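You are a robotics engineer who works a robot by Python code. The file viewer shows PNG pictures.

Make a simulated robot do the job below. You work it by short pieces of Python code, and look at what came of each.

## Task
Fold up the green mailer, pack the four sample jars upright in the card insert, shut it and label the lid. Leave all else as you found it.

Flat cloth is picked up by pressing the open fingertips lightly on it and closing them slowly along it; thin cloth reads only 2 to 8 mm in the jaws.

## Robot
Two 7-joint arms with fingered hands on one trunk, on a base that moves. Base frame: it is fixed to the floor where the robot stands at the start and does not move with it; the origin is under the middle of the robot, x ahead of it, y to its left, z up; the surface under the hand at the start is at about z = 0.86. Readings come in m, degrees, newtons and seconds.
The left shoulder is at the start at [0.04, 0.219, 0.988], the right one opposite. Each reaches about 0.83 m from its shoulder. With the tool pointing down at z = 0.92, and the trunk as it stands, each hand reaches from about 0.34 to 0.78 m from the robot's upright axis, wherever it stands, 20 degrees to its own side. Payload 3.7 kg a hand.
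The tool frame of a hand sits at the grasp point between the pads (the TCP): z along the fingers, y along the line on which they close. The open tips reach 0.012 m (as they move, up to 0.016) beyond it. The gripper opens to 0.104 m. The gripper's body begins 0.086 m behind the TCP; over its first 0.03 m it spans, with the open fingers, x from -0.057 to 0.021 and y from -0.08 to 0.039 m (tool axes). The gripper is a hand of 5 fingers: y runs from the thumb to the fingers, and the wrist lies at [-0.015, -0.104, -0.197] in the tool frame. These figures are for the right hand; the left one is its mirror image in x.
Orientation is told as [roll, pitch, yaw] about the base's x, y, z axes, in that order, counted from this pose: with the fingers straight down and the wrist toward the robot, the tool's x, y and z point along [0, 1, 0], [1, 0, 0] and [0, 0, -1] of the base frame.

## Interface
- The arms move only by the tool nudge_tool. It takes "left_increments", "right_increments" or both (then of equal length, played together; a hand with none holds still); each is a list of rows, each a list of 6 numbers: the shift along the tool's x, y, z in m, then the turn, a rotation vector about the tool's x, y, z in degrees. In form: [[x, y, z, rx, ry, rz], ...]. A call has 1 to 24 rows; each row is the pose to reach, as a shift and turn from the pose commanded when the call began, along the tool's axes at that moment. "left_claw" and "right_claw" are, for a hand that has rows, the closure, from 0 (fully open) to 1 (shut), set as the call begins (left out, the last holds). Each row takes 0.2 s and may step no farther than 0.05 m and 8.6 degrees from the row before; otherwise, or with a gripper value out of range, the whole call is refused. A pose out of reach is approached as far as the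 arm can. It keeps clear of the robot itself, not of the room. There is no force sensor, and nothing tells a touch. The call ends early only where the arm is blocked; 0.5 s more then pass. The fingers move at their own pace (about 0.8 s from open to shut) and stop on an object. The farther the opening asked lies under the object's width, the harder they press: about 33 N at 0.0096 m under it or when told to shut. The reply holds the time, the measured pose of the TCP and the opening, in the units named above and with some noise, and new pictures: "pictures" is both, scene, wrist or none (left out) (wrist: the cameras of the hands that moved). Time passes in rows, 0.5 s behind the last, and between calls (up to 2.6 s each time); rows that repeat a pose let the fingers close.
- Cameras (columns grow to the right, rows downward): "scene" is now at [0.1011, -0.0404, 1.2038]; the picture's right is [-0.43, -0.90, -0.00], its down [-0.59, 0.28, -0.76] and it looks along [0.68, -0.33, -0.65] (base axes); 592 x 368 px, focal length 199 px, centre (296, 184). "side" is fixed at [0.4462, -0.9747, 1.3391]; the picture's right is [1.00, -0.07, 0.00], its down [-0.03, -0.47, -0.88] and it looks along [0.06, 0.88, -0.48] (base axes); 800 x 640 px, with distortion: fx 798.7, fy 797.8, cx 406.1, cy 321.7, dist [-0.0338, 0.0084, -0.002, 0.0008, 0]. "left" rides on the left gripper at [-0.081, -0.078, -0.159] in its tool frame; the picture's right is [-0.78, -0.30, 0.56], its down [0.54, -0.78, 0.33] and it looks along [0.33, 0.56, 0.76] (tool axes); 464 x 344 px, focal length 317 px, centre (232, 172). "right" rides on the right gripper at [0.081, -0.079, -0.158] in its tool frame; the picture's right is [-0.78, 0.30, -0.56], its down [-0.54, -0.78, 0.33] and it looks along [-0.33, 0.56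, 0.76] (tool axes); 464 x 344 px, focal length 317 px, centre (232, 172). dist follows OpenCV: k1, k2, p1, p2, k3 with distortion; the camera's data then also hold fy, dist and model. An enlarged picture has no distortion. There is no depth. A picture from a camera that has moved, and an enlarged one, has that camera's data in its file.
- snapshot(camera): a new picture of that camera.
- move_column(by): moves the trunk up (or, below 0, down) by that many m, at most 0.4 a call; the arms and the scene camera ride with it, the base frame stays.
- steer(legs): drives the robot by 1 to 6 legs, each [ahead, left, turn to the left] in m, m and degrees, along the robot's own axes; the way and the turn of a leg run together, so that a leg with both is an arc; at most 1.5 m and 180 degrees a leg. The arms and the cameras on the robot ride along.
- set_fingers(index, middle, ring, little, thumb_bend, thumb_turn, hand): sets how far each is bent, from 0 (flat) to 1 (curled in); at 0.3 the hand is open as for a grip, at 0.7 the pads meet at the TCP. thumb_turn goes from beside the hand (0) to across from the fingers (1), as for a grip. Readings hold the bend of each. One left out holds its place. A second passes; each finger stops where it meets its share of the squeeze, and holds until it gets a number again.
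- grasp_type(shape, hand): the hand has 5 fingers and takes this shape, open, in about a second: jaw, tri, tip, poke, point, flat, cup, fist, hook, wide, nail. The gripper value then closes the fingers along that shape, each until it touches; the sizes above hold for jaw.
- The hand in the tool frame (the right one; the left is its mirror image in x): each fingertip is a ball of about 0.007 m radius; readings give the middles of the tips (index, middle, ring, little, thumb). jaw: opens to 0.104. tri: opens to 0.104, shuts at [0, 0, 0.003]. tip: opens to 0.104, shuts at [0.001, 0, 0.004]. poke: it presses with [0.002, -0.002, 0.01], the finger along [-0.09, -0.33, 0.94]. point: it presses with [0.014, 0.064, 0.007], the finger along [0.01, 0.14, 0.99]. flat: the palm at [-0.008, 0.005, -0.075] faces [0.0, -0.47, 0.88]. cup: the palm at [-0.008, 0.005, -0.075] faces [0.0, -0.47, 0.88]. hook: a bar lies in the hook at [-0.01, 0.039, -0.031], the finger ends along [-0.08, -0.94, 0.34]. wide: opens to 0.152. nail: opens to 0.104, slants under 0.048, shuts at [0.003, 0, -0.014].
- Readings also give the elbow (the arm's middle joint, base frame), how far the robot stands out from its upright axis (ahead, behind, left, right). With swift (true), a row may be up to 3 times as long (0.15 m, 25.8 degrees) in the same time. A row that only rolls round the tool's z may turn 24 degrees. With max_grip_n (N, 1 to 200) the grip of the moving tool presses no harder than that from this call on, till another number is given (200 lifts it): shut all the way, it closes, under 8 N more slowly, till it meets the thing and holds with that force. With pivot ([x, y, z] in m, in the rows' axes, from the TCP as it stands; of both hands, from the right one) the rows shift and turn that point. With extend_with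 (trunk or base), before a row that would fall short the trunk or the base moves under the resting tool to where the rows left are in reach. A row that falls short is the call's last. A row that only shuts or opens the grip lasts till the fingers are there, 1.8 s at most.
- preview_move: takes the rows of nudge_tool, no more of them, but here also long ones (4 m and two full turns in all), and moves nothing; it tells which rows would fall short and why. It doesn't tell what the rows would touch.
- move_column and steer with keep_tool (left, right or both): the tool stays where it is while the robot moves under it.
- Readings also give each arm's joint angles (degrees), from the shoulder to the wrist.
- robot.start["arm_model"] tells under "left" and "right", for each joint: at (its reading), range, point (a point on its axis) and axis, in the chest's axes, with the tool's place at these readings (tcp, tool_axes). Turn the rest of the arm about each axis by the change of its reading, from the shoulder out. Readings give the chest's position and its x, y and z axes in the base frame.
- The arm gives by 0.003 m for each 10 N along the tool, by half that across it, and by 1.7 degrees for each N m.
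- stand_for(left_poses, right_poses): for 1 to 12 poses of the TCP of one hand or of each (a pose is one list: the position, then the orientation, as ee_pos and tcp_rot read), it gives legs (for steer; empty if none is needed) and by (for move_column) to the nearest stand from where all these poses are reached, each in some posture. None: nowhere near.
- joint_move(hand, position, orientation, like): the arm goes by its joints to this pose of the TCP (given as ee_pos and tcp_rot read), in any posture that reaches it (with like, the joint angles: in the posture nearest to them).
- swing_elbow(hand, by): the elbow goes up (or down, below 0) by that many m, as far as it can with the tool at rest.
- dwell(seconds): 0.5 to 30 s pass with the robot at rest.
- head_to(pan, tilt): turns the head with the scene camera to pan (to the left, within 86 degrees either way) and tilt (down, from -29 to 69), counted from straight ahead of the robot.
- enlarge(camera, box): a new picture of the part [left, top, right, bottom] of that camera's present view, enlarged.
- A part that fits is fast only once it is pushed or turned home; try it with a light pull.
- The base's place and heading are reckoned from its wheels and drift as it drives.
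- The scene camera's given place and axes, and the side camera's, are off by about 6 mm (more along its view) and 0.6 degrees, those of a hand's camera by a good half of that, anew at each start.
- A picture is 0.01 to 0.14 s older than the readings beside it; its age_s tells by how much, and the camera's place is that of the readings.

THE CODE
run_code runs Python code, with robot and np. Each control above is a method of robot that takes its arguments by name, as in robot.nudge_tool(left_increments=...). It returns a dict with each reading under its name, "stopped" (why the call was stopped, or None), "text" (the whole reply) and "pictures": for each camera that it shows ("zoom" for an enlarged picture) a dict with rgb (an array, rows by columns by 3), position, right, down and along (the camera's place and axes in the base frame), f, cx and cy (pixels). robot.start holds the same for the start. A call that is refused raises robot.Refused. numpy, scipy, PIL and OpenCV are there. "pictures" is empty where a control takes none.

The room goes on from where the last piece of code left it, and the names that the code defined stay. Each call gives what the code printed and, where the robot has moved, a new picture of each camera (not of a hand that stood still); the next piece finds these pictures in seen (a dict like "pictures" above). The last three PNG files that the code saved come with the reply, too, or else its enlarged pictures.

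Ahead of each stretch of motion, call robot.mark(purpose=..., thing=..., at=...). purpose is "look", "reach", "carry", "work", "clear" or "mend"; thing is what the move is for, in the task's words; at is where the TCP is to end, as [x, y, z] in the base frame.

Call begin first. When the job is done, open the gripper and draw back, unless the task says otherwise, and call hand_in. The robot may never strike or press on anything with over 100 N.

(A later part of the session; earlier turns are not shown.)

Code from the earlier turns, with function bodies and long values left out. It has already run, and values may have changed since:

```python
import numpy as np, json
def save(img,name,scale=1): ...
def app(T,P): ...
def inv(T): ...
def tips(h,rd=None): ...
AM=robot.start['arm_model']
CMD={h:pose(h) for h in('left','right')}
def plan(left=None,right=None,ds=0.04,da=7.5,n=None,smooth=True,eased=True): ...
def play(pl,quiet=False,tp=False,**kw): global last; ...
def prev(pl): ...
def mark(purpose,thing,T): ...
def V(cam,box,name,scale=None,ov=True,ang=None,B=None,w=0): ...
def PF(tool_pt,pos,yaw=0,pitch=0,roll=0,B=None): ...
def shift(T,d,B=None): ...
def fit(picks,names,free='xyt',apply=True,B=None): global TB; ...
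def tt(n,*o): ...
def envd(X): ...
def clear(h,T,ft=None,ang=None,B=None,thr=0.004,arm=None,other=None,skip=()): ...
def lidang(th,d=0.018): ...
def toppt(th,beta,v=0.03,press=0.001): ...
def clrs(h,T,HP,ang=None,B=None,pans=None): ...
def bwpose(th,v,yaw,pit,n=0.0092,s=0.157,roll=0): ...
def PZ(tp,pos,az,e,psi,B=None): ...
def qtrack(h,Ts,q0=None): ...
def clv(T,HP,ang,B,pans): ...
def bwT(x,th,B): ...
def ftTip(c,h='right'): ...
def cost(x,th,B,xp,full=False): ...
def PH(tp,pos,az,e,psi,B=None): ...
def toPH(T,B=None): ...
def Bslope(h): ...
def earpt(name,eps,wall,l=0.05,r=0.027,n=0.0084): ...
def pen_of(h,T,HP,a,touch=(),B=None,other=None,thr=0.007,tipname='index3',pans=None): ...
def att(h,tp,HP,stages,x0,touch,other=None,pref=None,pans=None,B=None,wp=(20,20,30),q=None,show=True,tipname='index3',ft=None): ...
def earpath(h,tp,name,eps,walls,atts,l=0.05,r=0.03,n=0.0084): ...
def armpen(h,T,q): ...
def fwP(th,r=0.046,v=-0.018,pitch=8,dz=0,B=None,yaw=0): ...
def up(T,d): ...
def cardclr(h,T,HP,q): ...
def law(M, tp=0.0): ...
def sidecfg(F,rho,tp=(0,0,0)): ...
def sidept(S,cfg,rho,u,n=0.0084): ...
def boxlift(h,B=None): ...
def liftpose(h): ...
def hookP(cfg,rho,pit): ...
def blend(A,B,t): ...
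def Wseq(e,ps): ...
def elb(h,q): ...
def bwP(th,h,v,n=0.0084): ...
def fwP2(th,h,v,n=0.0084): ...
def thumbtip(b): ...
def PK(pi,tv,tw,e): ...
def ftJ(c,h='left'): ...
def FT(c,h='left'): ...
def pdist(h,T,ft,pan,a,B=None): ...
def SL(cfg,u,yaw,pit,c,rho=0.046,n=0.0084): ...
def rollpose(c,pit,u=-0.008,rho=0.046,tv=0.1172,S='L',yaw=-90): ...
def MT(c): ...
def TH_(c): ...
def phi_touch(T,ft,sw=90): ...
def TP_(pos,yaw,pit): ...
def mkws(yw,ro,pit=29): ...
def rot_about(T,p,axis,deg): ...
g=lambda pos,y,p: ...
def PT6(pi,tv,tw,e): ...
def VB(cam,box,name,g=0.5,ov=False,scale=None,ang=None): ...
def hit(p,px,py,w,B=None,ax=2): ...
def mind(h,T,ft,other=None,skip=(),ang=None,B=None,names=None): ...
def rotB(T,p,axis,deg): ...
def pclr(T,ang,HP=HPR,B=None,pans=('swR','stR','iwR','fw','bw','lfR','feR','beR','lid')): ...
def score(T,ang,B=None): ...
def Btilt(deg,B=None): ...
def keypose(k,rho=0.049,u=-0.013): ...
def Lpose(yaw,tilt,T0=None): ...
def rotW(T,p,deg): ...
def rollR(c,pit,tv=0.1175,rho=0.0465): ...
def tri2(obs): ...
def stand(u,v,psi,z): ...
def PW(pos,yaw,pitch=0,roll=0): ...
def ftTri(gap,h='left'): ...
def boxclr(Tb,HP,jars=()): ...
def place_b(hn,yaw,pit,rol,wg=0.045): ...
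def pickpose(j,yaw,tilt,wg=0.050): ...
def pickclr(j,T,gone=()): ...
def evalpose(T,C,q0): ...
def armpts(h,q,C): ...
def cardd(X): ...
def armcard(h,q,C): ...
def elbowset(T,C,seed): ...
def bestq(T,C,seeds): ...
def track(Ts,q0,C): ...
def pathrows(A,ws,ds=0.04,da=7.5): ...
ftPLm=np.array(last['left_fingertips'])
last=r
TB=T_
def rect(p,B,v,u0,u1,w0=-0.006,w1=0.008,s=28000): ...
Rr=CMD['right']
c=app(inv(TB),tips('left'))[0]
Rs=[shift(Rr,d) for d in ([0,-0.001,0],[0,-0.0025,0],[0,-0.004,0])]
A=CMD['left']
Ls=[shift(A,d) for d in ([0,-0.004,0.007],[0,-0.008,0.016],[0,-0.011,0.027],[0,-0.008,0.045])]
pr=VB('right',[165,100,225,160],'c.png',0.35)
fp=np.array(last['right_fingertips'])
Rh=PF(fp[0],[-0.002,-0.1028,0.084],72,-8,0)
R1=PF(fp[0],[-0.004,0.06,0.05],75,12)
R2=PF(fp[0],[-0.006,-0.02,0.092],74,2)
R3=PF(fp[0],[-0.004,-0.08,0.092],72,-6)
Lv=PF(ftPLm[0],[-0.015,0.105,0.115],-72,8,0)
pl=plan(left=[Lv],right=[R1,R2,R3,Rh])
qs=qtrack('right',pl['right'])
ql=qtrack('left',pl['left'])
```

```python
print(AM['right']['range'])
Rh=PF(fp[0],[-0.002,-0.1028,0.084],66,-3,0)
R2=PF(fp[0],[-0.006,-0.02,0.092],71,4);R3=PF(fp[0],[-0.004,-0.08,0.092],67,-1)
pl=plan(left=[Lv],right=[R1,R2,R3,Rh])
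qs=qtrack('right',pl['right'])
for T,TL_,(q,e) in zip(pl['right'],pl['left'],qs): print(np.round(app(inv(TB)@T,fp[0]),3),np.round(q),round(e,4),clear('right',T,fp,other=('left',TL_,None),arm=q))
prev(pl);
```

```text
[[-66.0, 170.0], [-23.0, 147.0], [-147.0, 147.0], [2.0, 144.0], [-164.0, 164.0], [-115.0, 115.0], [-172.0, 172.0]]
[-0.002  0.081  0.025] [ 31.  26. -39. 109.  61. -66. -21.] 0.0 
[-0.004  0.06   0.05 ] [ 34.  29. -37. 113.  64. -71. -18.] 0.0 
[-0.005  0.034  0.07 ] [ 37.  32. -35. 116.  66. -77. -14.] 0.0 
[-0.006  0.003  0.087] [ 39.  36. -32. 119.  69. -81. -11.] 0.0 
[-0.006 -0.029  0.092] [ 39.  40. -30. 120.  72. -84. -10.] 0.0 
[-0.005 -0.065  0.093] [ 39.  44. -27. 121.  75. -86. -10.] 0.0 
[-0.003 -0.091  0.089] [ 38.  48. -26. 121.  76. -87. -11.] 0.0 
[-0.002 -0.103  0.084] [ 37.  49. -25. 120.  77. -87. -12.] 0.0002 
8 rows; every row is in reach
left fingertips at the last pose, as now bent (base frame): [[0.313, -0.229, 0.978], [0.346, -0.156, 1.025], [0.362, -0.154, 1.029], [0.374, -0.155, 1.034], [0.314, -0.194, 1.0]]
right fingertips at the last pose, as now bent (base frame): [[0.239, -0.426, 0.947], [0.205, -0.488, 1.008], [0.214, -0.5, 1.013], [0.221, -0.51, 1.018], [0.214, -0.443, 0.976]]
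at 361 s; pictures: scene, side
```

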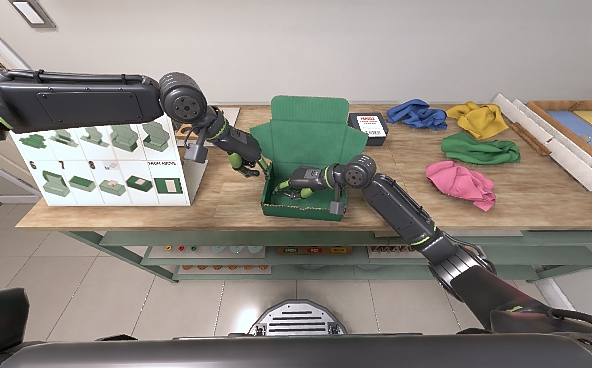

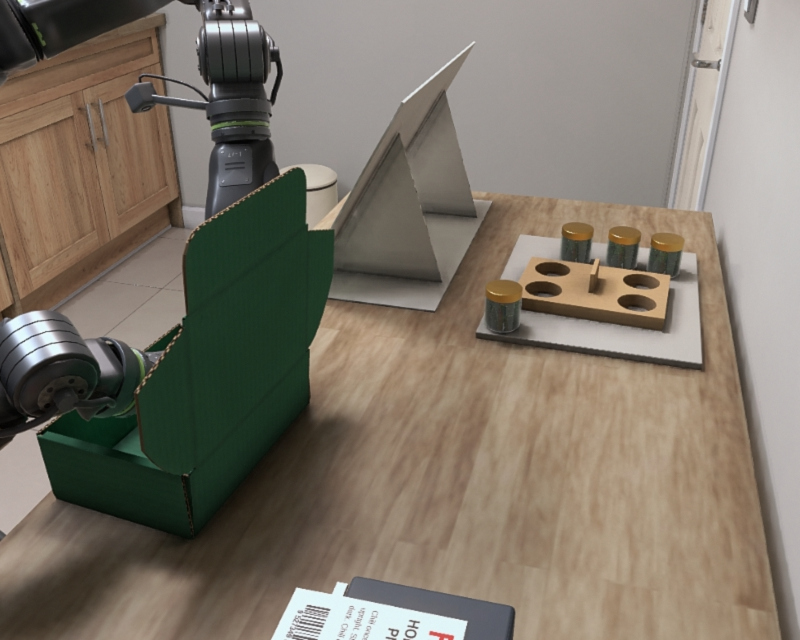

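```python
Rh=PF(fp[0],[-0.002,-0.1028,0.083],68,-7,0)
R2=PF(fp[0],[-0.006,-0.02,0.092],72,3);R3=PF(fp[0],[-0.004,-0.08,0.092],69,-5)
pl=plan(left=[Lv],right=[R1,R2,R3,Rh])
mark('reach','right side wall of the green mailer',Rh)
play(pl,tp=True)
p1=VB('scene',[315,165,365,215],'a.png',0.6)
p3=VB('right',[100,80,300,230],'c.png',0.6,ov=True)
p4=VB('left',[150,0,350,150],'b.png',0.5)
```

```text
t=363.3 stop=None chest z 1.171
 left [-0.0232  0.1692  0.1057] rpy [  0.2  -7.7 -71.9] err(mm,deg) [-1.7 -0.  -0.4] [ 0.3 -0.1  0.2] gap 0.0000 point q [ 100.   59. -107.  109.  122.  -43.  -43.] elb [-0.28  0.48  0.33]
    bend [0.29, 1.0, 1.0, 1.0, 0.98, 0.87] tips(tool) [[-0.014, 0.0626, 0.0006], [0.0107, -0.0072, -0.0571], [0.0248, -0.0102, -0.0624], [0.0369, -0.0104, -0.0668], [-0.0187, 0.0307, -0.0274]]
    tips(box) [[-0.0171, 0.1058, 0.1134], [-0.0178, 0.1865, 0.1614], [-0.0056, 0.1944, 0.1663], [0.0056, 0.199, 0.1706], [-0.0327, 0.1379, 0.1369]]
 right [-0.0122 -0.1665  0.0887] rpy [ 0.2  6.9 68.1] err(mm,deg) [ 0.  -0.7 -2.5] [0.2 0.1 0.1] gap 0.0000 point q [ 41.  47. -28. 118.  76. -92. -12.] elb [-0.19 -0.44  0.15]
    bend [0.29, 1.0, 1.0, 1.0, 0.99, 0.87] tips(tool) [[0.0138, 0.0614, -0.0005], [-0.01, -0.0072, -0.0575], [-0.025, -0.0086, -0.0619], [-0.0367, -0.0102, -0.0669], [0.0179, 0.0308, -0.0262]]
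    tips(box) [[-0.0023, -0.1048, 0.0819], [-0.0029, -0.1706, 0.1466], [0.0108, -0.1769, 0.1511], [0.0213, -0.1822, 0.1562], [-0.0162, -0.1286, 0.1111]]
at 363 s; pictures: scene, right, left, side, a.png, c.png, b.png
```

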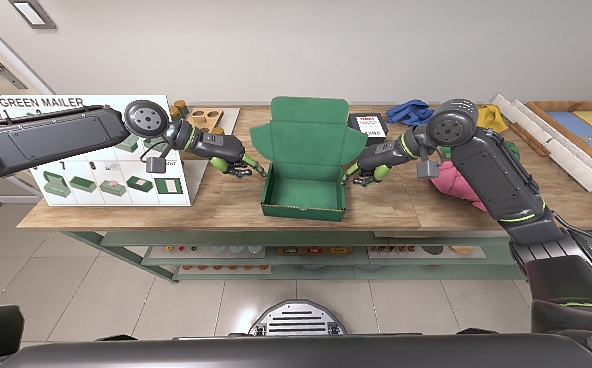

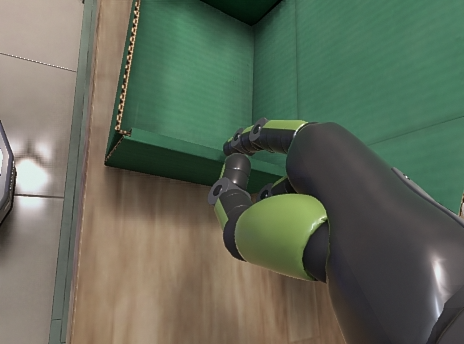

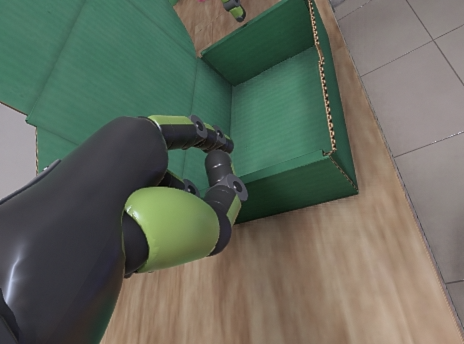

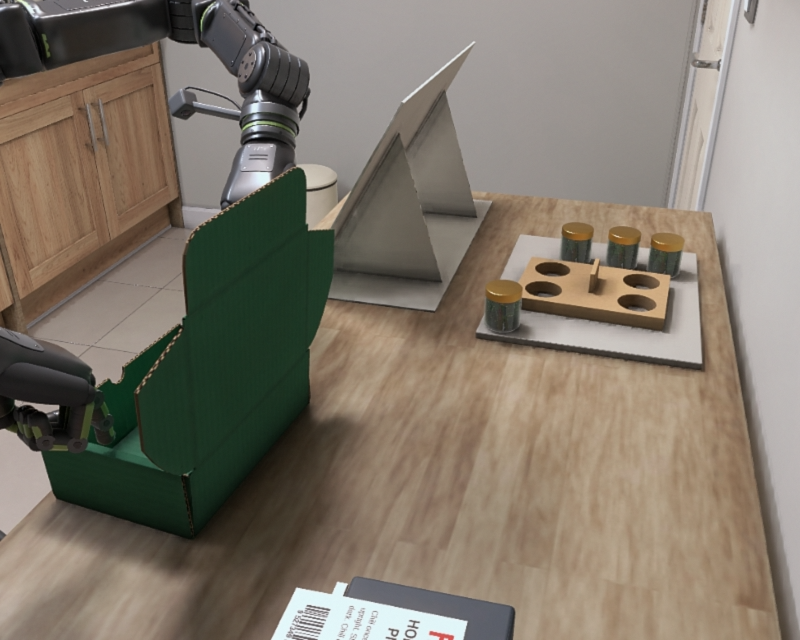

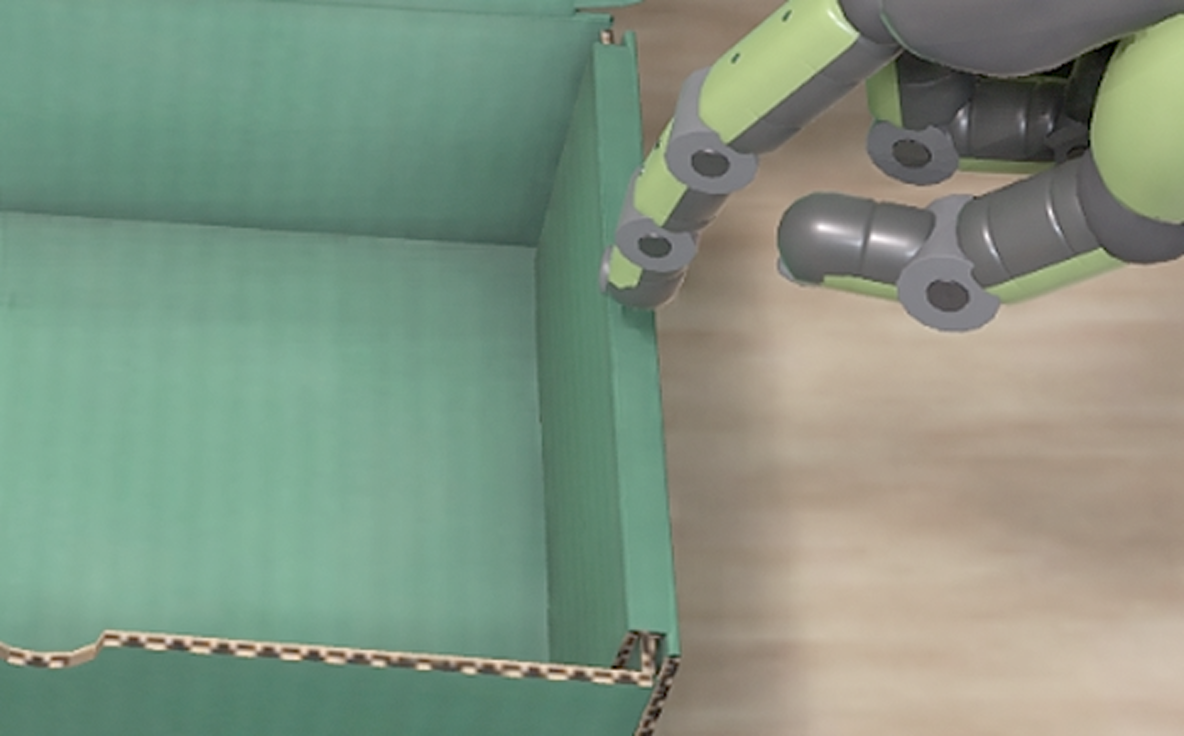

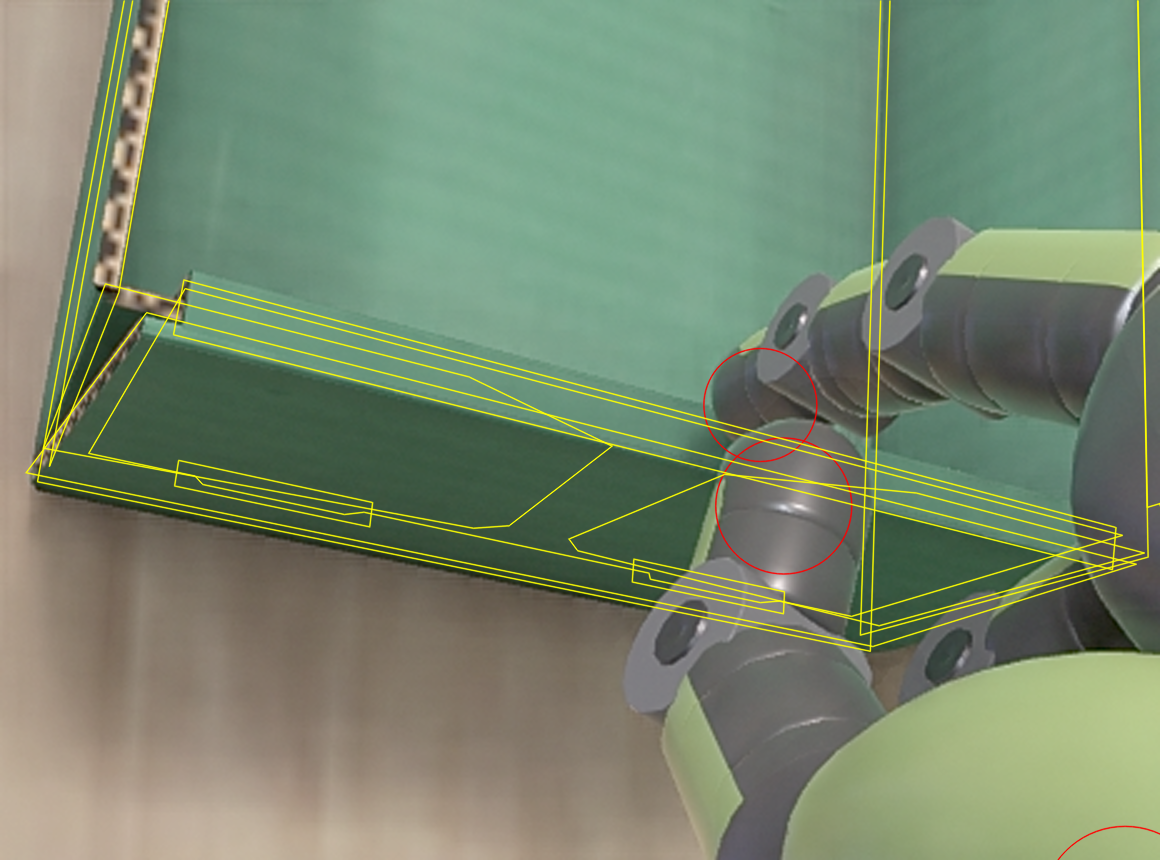

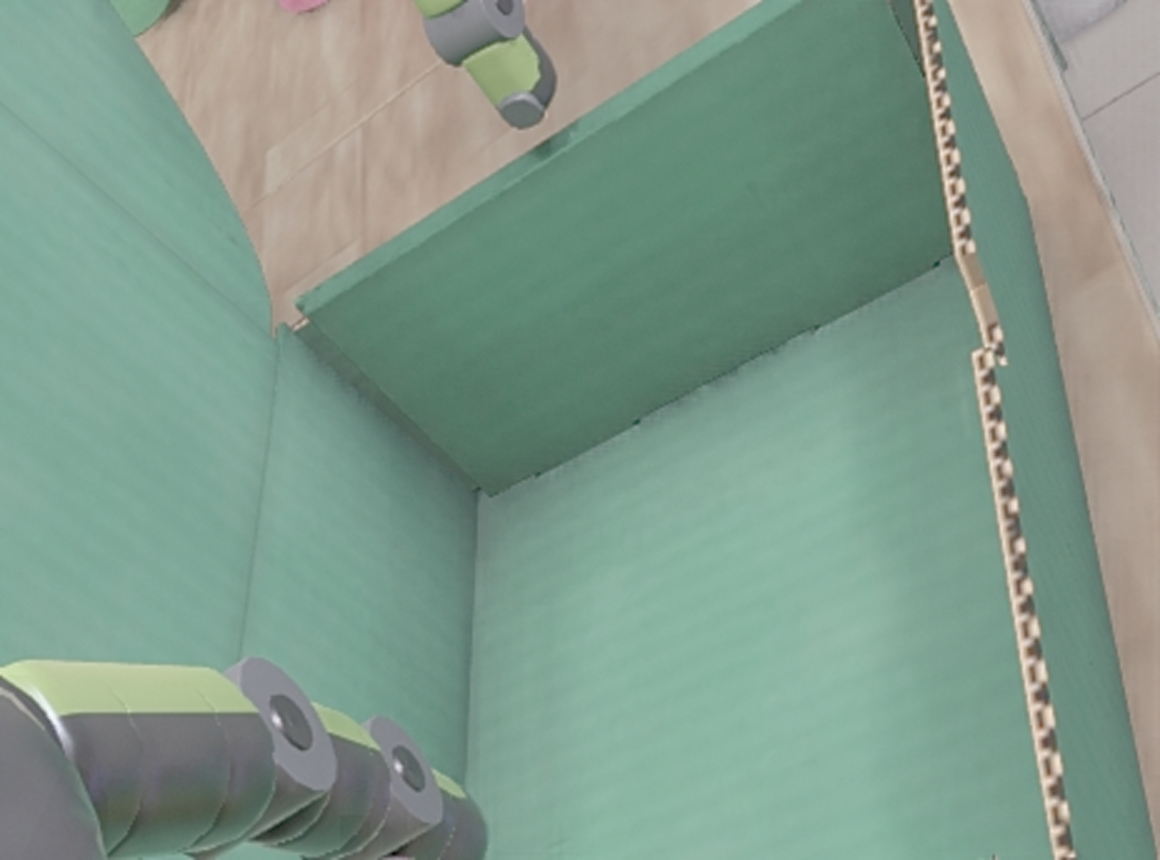

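```python
pl0=VB('left',[232,42,322,92],'b.png',0.45)
A=CMD['right']
Rs=[shift(A,d) for d in ([0,0.002,-0.004],[0,0.0018,-0.011],[0,0.0008,-0.018],[0,0.0,-0.024])]
mark('work','right side wall tabs',Rs[-1])
play({'right':Rs},tp=True)
p1=VB('scene',[315,165,365,215],'a.png',0.6)
pl1=VB('left',[232,42,322,92],'b.png',0.45)
save(np.vstack([rect(p,TB,-0.1007,-0.06,0.06,-0.008,0.008,s=12000) for p in (pl0,pl1)]),'b.png')
```

```text
t=364.6 stop=None chest z 1.171
 left [-0.0231  0.1691  0.1056] rpy [  0.2  -7.6 -72.1] err(mm,deg) [-1.7 -0.1 -0.5] [ 0.4 -0.1 -0. ] gap 0.0000 point q [ 100.   59. -107.  109.  122.  -43.  -43.] elb [-0.28  0.48  0.33]
    bend [0.29, 1.0, 1.0, 1.0, 0.98, 0.87] tips(tool) [[-0.014, 0.0626, 0.0006], [0.0107, -0.0072, -0.0571], [0.0248, -0.0102, -0.0624], [0.0369, -0.0104, -0.0668], [-0.0187, 0.0307, -0.0274]]
    tips(box) [[-0.0173, 0.1057, 0.1132], [-0.0177, 0.1863, 0.1613], [-0.0054, 0.1942, 0.1662], [0.0058, 0.1987, 0.1706], [-0.0328, 0.1378, 0.1367]]
 right [-0.0129 -0.1654  0.0679] rpy [ 0.2  6.9 68.1] err(mm,deg) [-0.6  0.4  0.7] [0.2 0.1 0.1] gap 0.0000 point q [ 38.  47. -29. 118.  74. -89. -14.] elb [-0.21 -0.45  0.15]
    bend [0.29, 1.0, 1.0, 1.0, 0.99, 0.87] tips(tool) [[0.0142, 0.063, 0.001], [-0.01, -0.0072, -0.0575], [-0.025, -0.0086, -0.0619], [-0.0367, -0.0102, -0.0669], [0.0179, 0.0308, -0.0262]]
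    tips(box) [[-0.0028, -0.1022, 0.0594], [-0.0035, -0.1694, 0.1258], [0.0101, -0.1758, 0.1303], [0.0206, -0.1811, 0.1354], [-0.0168, -0.1275, 0.0903]]
at 365 s; pictures: scene, right, side, a.png, b.png
```

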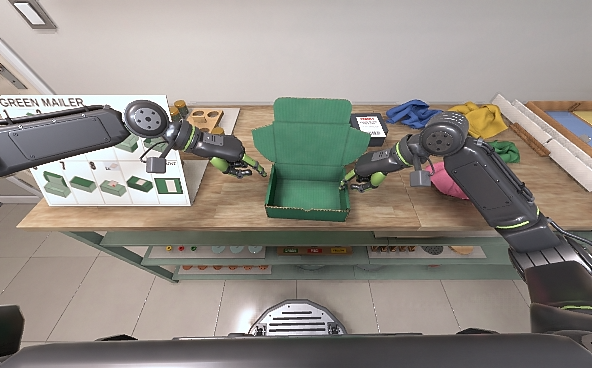

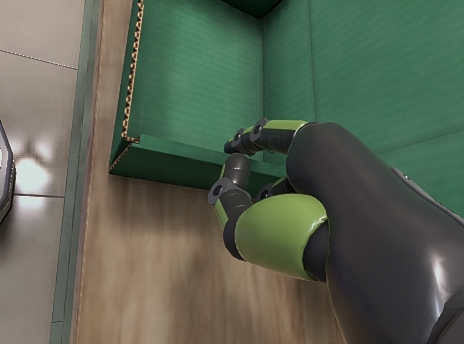

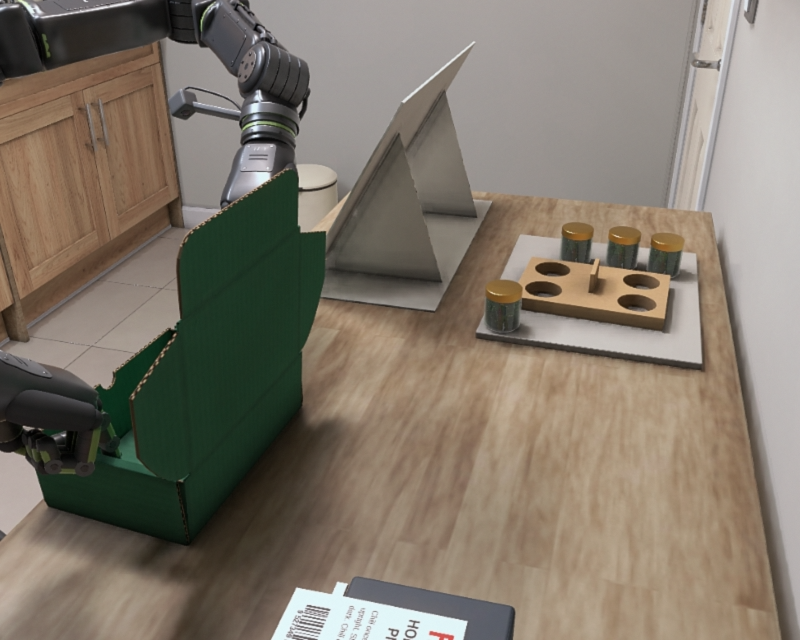

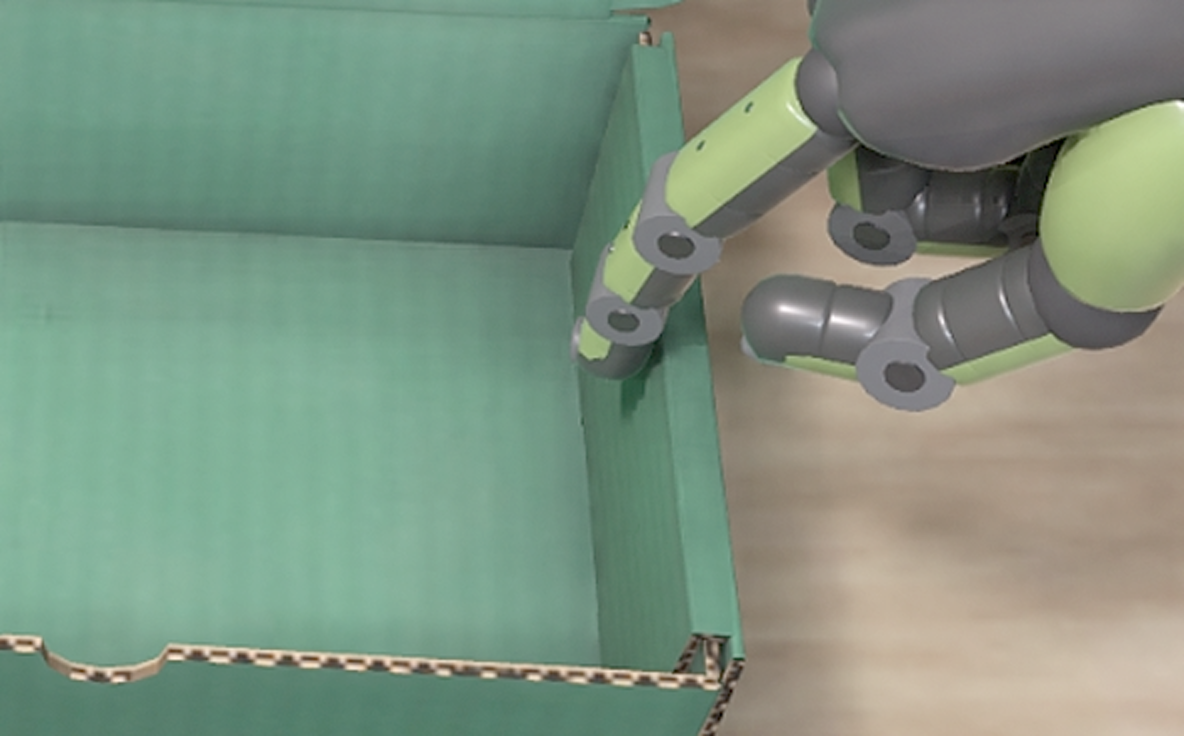

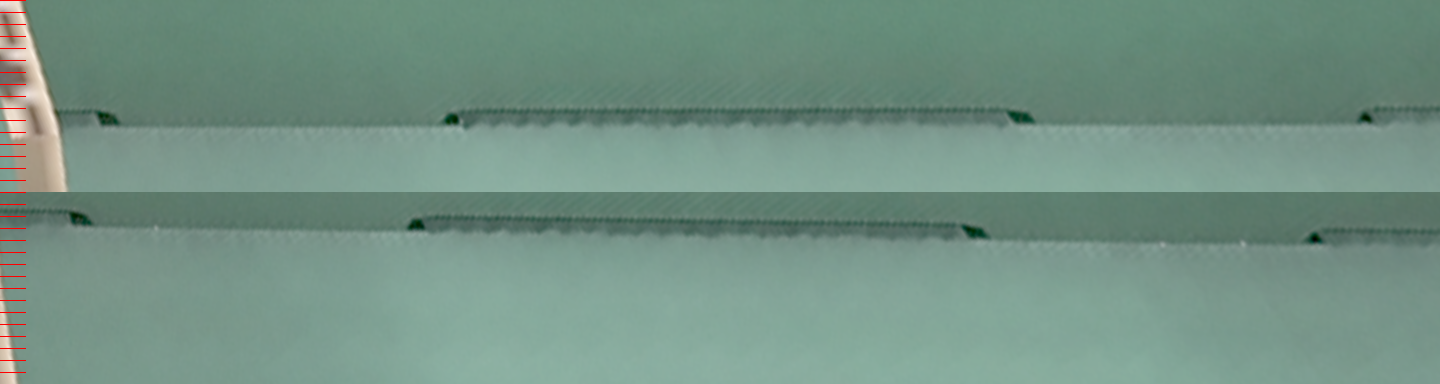

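```python
p1=VB('scene',[255,150,365,225],'a.png',0.6)
p2=V('side',[0,360,340,600],'b.png',ov=False)
```

```text
at 365 s; pictures: a.png, b.png
```

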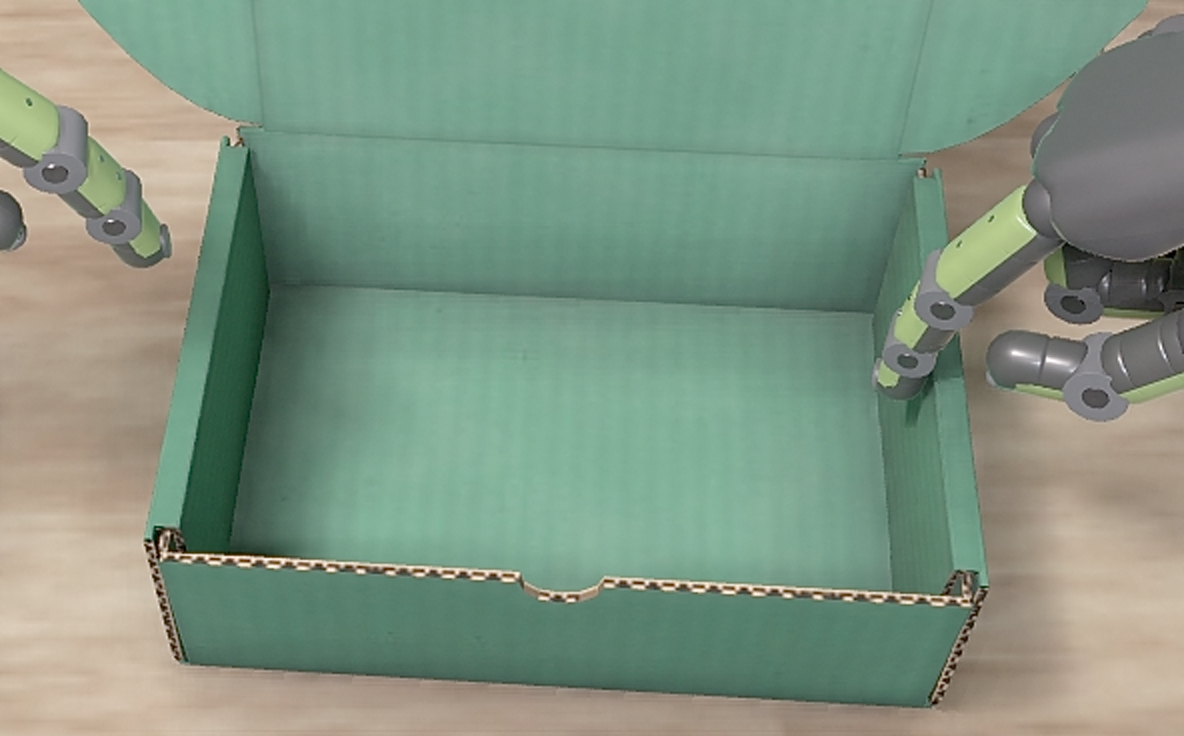

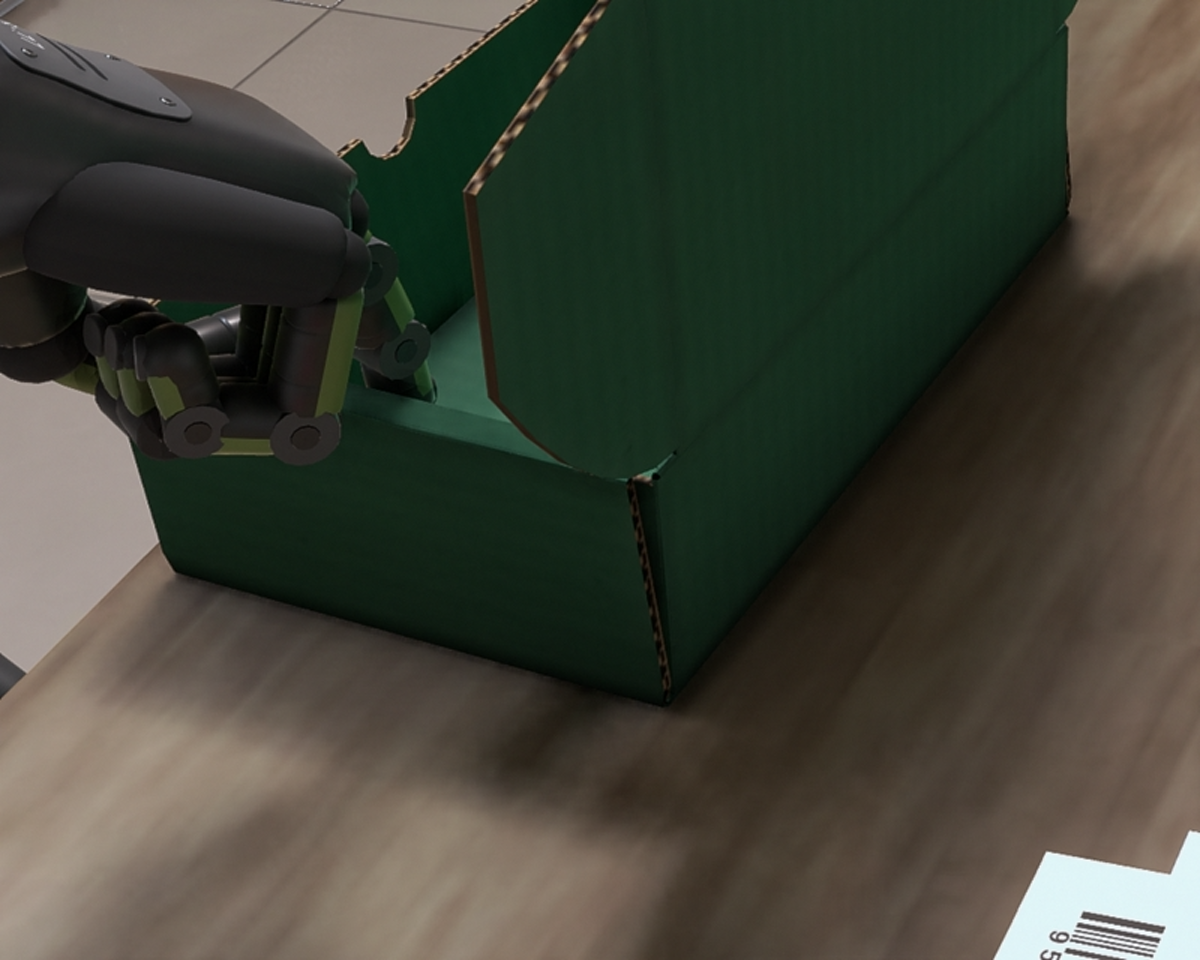

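```python
pk=[(p1,179,661,'base',-0.0725,0.1085,-0.002),(p1,934,707,'base',-0.0725,-0.1085,-0.002),(p2,668,706,'base',0.0717,-0.1088,-0.002),(p2,176,572,'base',-0.0705,-0.1088,-0.002),(p2,1069,214,'base',0.0725,0.108,-0.002)]
T_,_=fit(pk,[],'xyt',apply=True)
print(np.round(app(inv(TB),tips('right'))[0],4))
A=CMD['right']
Rh=PF(fp[0],[-0.002,-0.1052,0.083],67,-4,0)
Rs=[shift(A,[0,0.001,0.017]),shift(A,[0,-0.004,0.028]),Rh]+[shift(Rh,d) for d in ([0,0,-0.007],[0,-0.001,-0.013],[0,-0.002,-0.018])]
mark('mend','right side wall tabs',Rs[-1])
play({'right':Rs},tp=True)
p1=VB('scene',[315,165,365,215],'a.png',0.6)
pl1=VB('left',[232,36,322,86],'b.png',0.45)
save(np.vstack([rect(p,TB,-0.1007,-0.06,0.06,-0.008,0.008,s=12000) for p in (pl1,)]),'b.png')
```

```text
base {'x': np.float64(-0.0024), 'y': np.float64(-0.0097), 't': np.float64(1.4196)} in TW [-0.0612 -0.0424 -4.7236] {} res mm [ 0.6  0.8 -0.8  0.4 -0.2  0.4  1.1  0.2  0.1  0.3]
[-0.0027 -0.0924  0.0594]
t=366.3 stop=None chest z 1.171
 left [-0.0166  0.1788  0.1058] rpy [  0.3  -7.7 -73.4] err(mm,deg) [-2.  -0.5 -0.3] [ 0.4 -0.2  0.1] gap 0.0000 point q [ 100.   59. -107.  109.  122.  -43.  -43.] elb [-0.26  0.5   0.34]
    bend [0.29, 1.0, 1.0, 1.0, 0.98, 0.87] tips(tool) [[-0.014, 0.0626, 0.0006], [0.0107, -0.0072, -0.0571], [0.0248, -0.0102, -0.0624], [0.0369, -0.0104, -0.0668], [-0.0187, 0.0307, -0.0274]]
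    tips(box) [[-0.0123, 0.1153, 0.1135], [-0.0109, 0.1959, 0.1615], [0.0015, 0.2035, 0.1664], [0.0129, 0.2077, 0.1708], [-0.027, 0.1478, 0.137]]
 right [-0.0122 -0.1692  0.0745] rpy [ 0.1  2.9 67. ] err(mm,deg) [1.3 1.2 4.6] [ 1.1 -0.3  0. ] gap 0.0000 point q [ 35.  50. -25. 118.  78. -86. -18.] elb [-0.23 -0.44  0.15]
    bend [0.28, 1.0, 1.0, 1.0, 0.99, 0.87] tips(tool) [[0.014, 0.0635, -0.0004], [-0.01, -0.0072, -0.0575], [-0.025, -0.0086, -0.0619], [-0.0367, -0.0102, -0.0669], [0.0179, 0.0308, -0.0262]]
    tips(box) [[-0.0003, -0.1053, 0.0717], [-0.0045, -0.1771, 0.1323], [0.0088, -0.184, 0.1367], [0.0191, -0.1898, 0.1418], [-0.0161, -0.1327, 0.0991]]
at 366 s; pictures: scene, right, side, a.png, b.png
```

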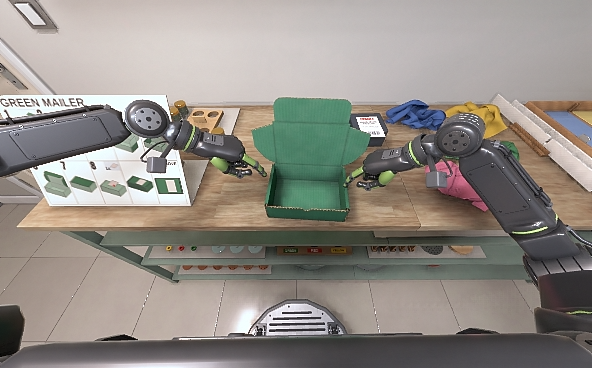

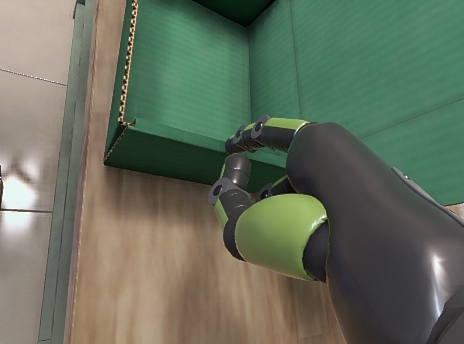

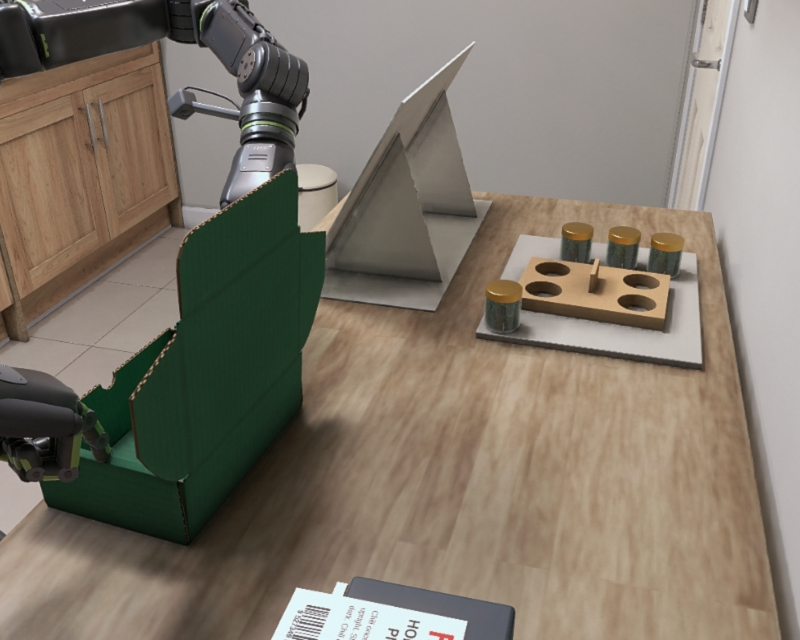

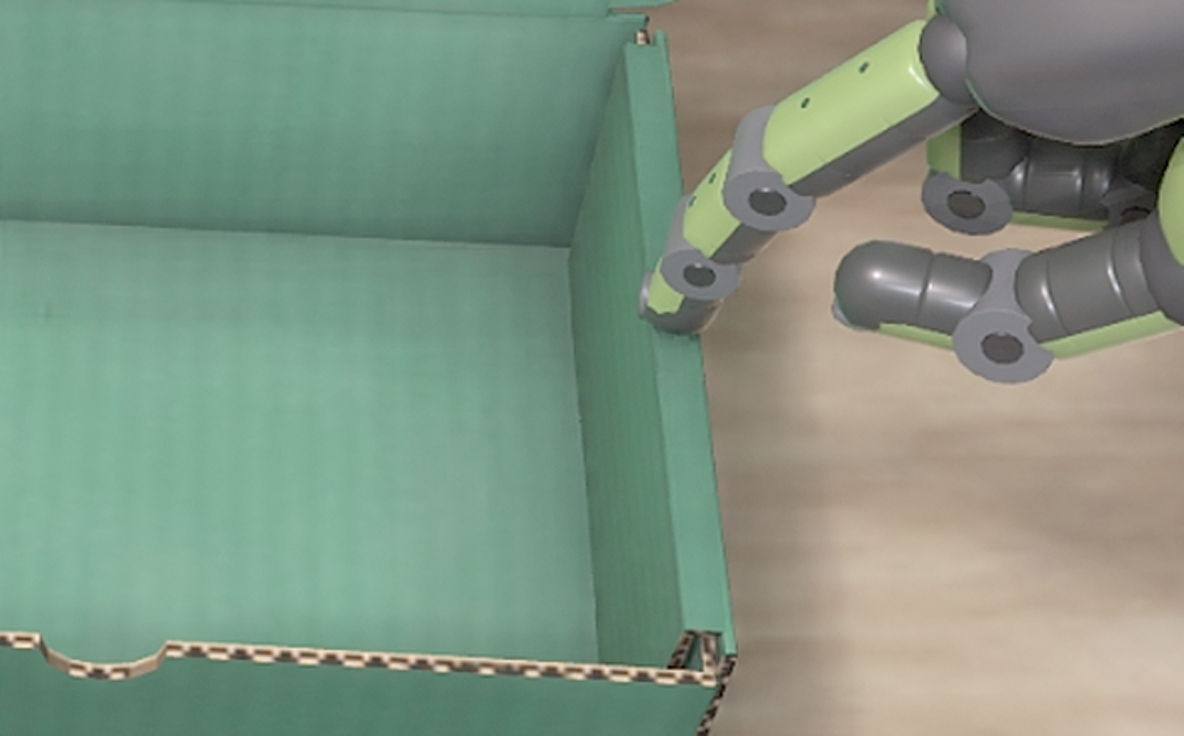

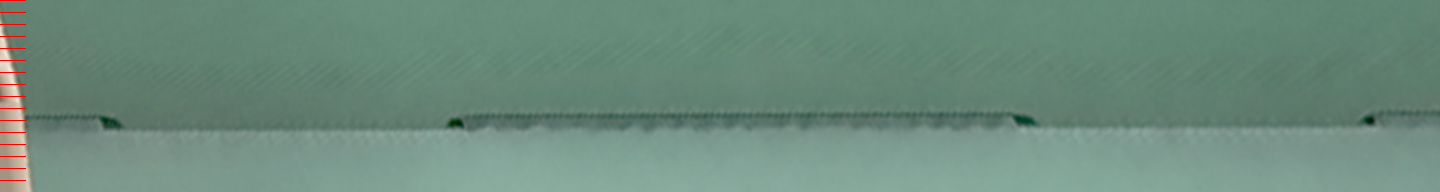

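```python
A=CMD['right']
c=app(inv(TB),tips('right'))[0]
Rs=[shift(rot_about(A,c,[1,0,0],-a),d) for a,d in ((2,[0,0.0,-0.005]),(5,[0,0.001,-0.010]),(9,[0,0.0025,-0.013]))]
mark('work','right side wall tabs',Rs[-1])
play({'right':Rs},tp=True)
p1=VB('scene',[315,165,365,215],'a.png',0.6)
pl1=VB('left',[232,36,322,86],'b.png',0.45)
save(np.vstack([rect(p,TB,-0.1007,-0.06,0.06,-0.008,0.008,s=12000) for p in (pl1,)]),'b.png')
```

```text
t=367.3 stop=None chest z 1.172
 left [-0.0171  0.1802  0.1063] rpy [  0.2  -7.8 -73.4] err(mm,deg) [-2.5  0.9  0.2] [ 0.2 -0.1  0.1] gap 0.0000 point q [ 100.   59. -107.  109.  122.  -43.  -43.] elb [-0.26  0.5   0.33]
    bend [0.29, 1.0, 1.0, 1.0, 0.98, 0.87] tips(tool) [[-0.014, 0.0626, 0.0006], [0.0107, -0.0072, -0.0571], [0.0248, -0.0102, -0.0624], [0.0369, -0.0104, -0.0668], [-0.0187, 0.0307, -0.0274]]
    tips(box) [[-0.0128, 0.1167, 0.1141], [-0.0113, 0.1975, 0.1619], [0.0011, 0.2051, 0.1668], [0.0125, 0.2093, 0.1712], [-0.0275, 0.1492, 0.1375]]
 right [-0.0097 -0.1635  0.0806] rpy [-3.6  8.3 66.8] err(mm,deg) [ 3.8  3.9 13.5] [ 3.6 -1.6  0.3] gap 0.0000 point q [ 40.  48. -30. 119.  73. -91. -14.] elb [-0.2  -0.43  0.15]
    bend [0.27, 1.0, 1.0, 1.0, 0.99, 0.87] tips(tool) [[0.0139, 0.0656, -0.0009], [-0.01, -0.0072, -0.0575], [-0.025, -0.0086, -0.0619], [-0.0367, -0.0102, -0.0669], [0.0179, 0.0308, -0.0262]]
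    tips(box) [[0.003, -0.0983, 0.0711], [-0.0034, -0.1648, 0.139], [0.0099, -0.1712, 0.1445], [0.02, -0.1763, 0.1504], [-0.0142, -0.1244, 0.1009]]
at 367 s; pictures: scene, right, side, a.png, b.png
```

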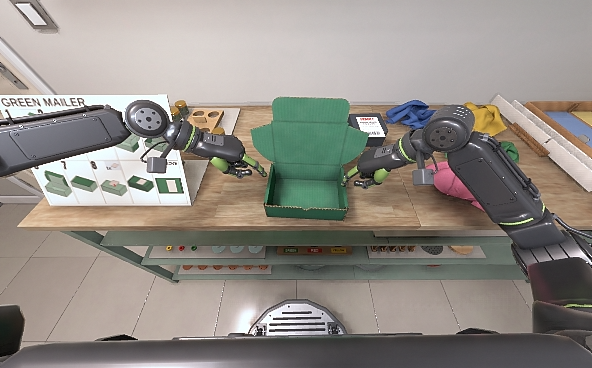

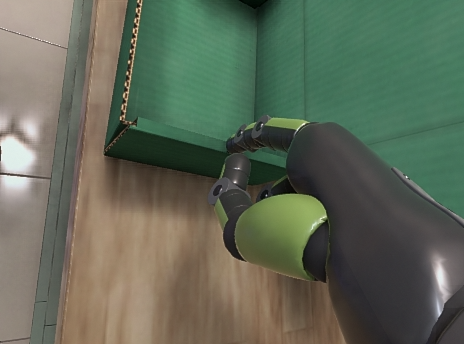

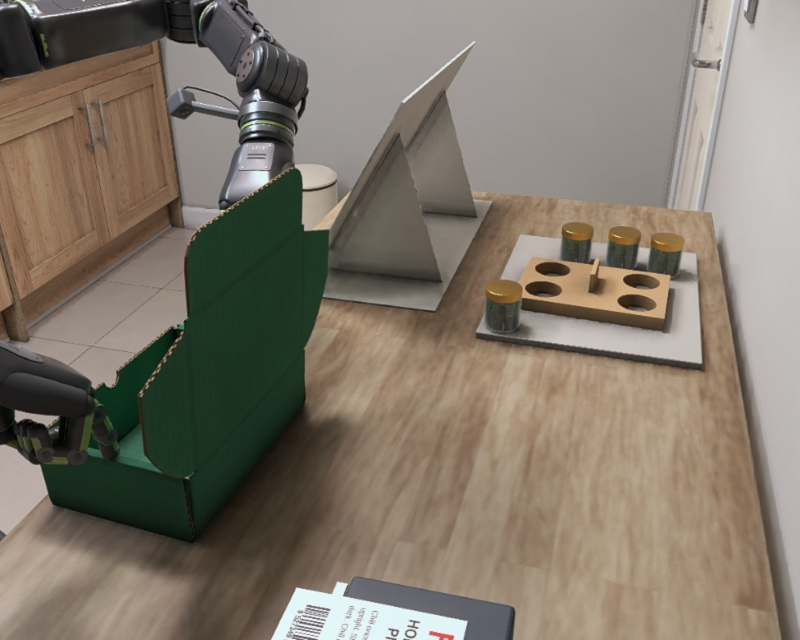

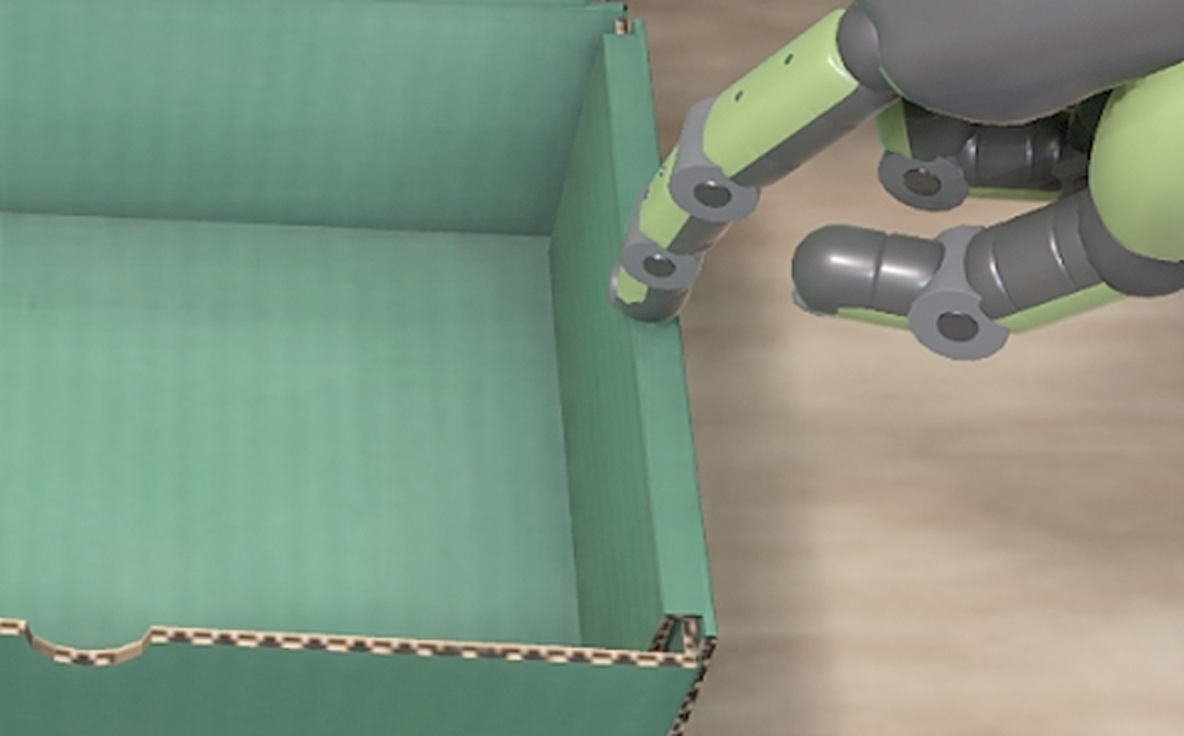

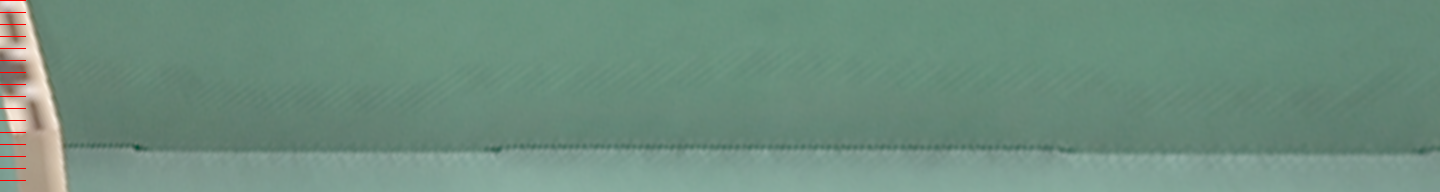

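```python
A=CMD['right']
Rs=[shift(A,d) for d in ([0.002,0.003,0.008],[0.003,0.005,0.018],[0.002,0.005,0.034],[-0.004,-0.002,0.055])]
mark('clear','right side wall',Rs[-1])
play({'right':Rs},tp=True)
p1=VB('scene',[255,150,365,225],'a.png',0.6)
p2=V('side',[0,360,340,600],'c.png',ov=False)
pl1=VB('left',[232,36,322,90],'b.png',0.45)
save(np.vstack([rect(p,TB,-0.1007,-0.06,0.06,-0.012,0.008,s=12000) for p in (pl1,)]),'b.png')
```

```text
t=368.6 stop=None chest z 1.172
 left [-0.0158  0.1797  0.1063] rpy [  0.3  -7.8 -73.2] err(mm,deg) [-1.2  0.4  0.2] [ 0.3 -0.2  0.3] gap 0.0000 point q [ 101.   59. -107.  109.  121.  -43.  -43.] elb [-0.26  0.5   0.34]
    bend [0.29, 1.0, 1.0, 1.0, 0.98, 0.87] tips(tool) [[-0.014, 0.0626, 0.0006], [0.0107, -0.0072, -0.0571], [0.0248, -0.0102, -0.0624], [0.0369, -0.0104, -0.0668], [-0.0187, 0.0307, -0.0274]]
    tips(box) [[-0.0112, 0.1162, 0.1141], [-0.0102, 0.197, 0.1619], [0.0022, 0.2046, 0.1669], [0.0136, 0.2088, 0.1713], [-0.0261, 0.1487, 0.1375]]
 right [-0.0166 -0.1698  0.12  ] rpy [-3.6 11.9 66.5] err(mm,deg) [ 0.9 -0.5 -2.1] [ 0.3 -0.2  0. ] gap 0.0961 point q [  48.   47.  -30.  120.   77. -100.  -10.] elb [-0.18 -0.42  0.17]
    bend [0.3, 1.0, 1.0, 1.0, 0.99, 0.87] tips(tool) [[0.0143, 0.062, 0.0003], [-0.01, -0.0072, -0.0575], [-0.025, -0.0086, -0.0619], [-0.0367, -0.0102, -0.0669], [0.0179, 0.0308, -0.0262]]
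    tips(box) [[-0.0056, -0.1087, 0.106], [-0.0088, -0.1678, 0.1782], [0.0046, -0.1739, 0.1838], [0.0149, -0.1788, 0.1897], [-0.0204, -0.1296, 0.1381]]
at 369 s; pictures: scene, right, side, a.png, c.png, b.png
```

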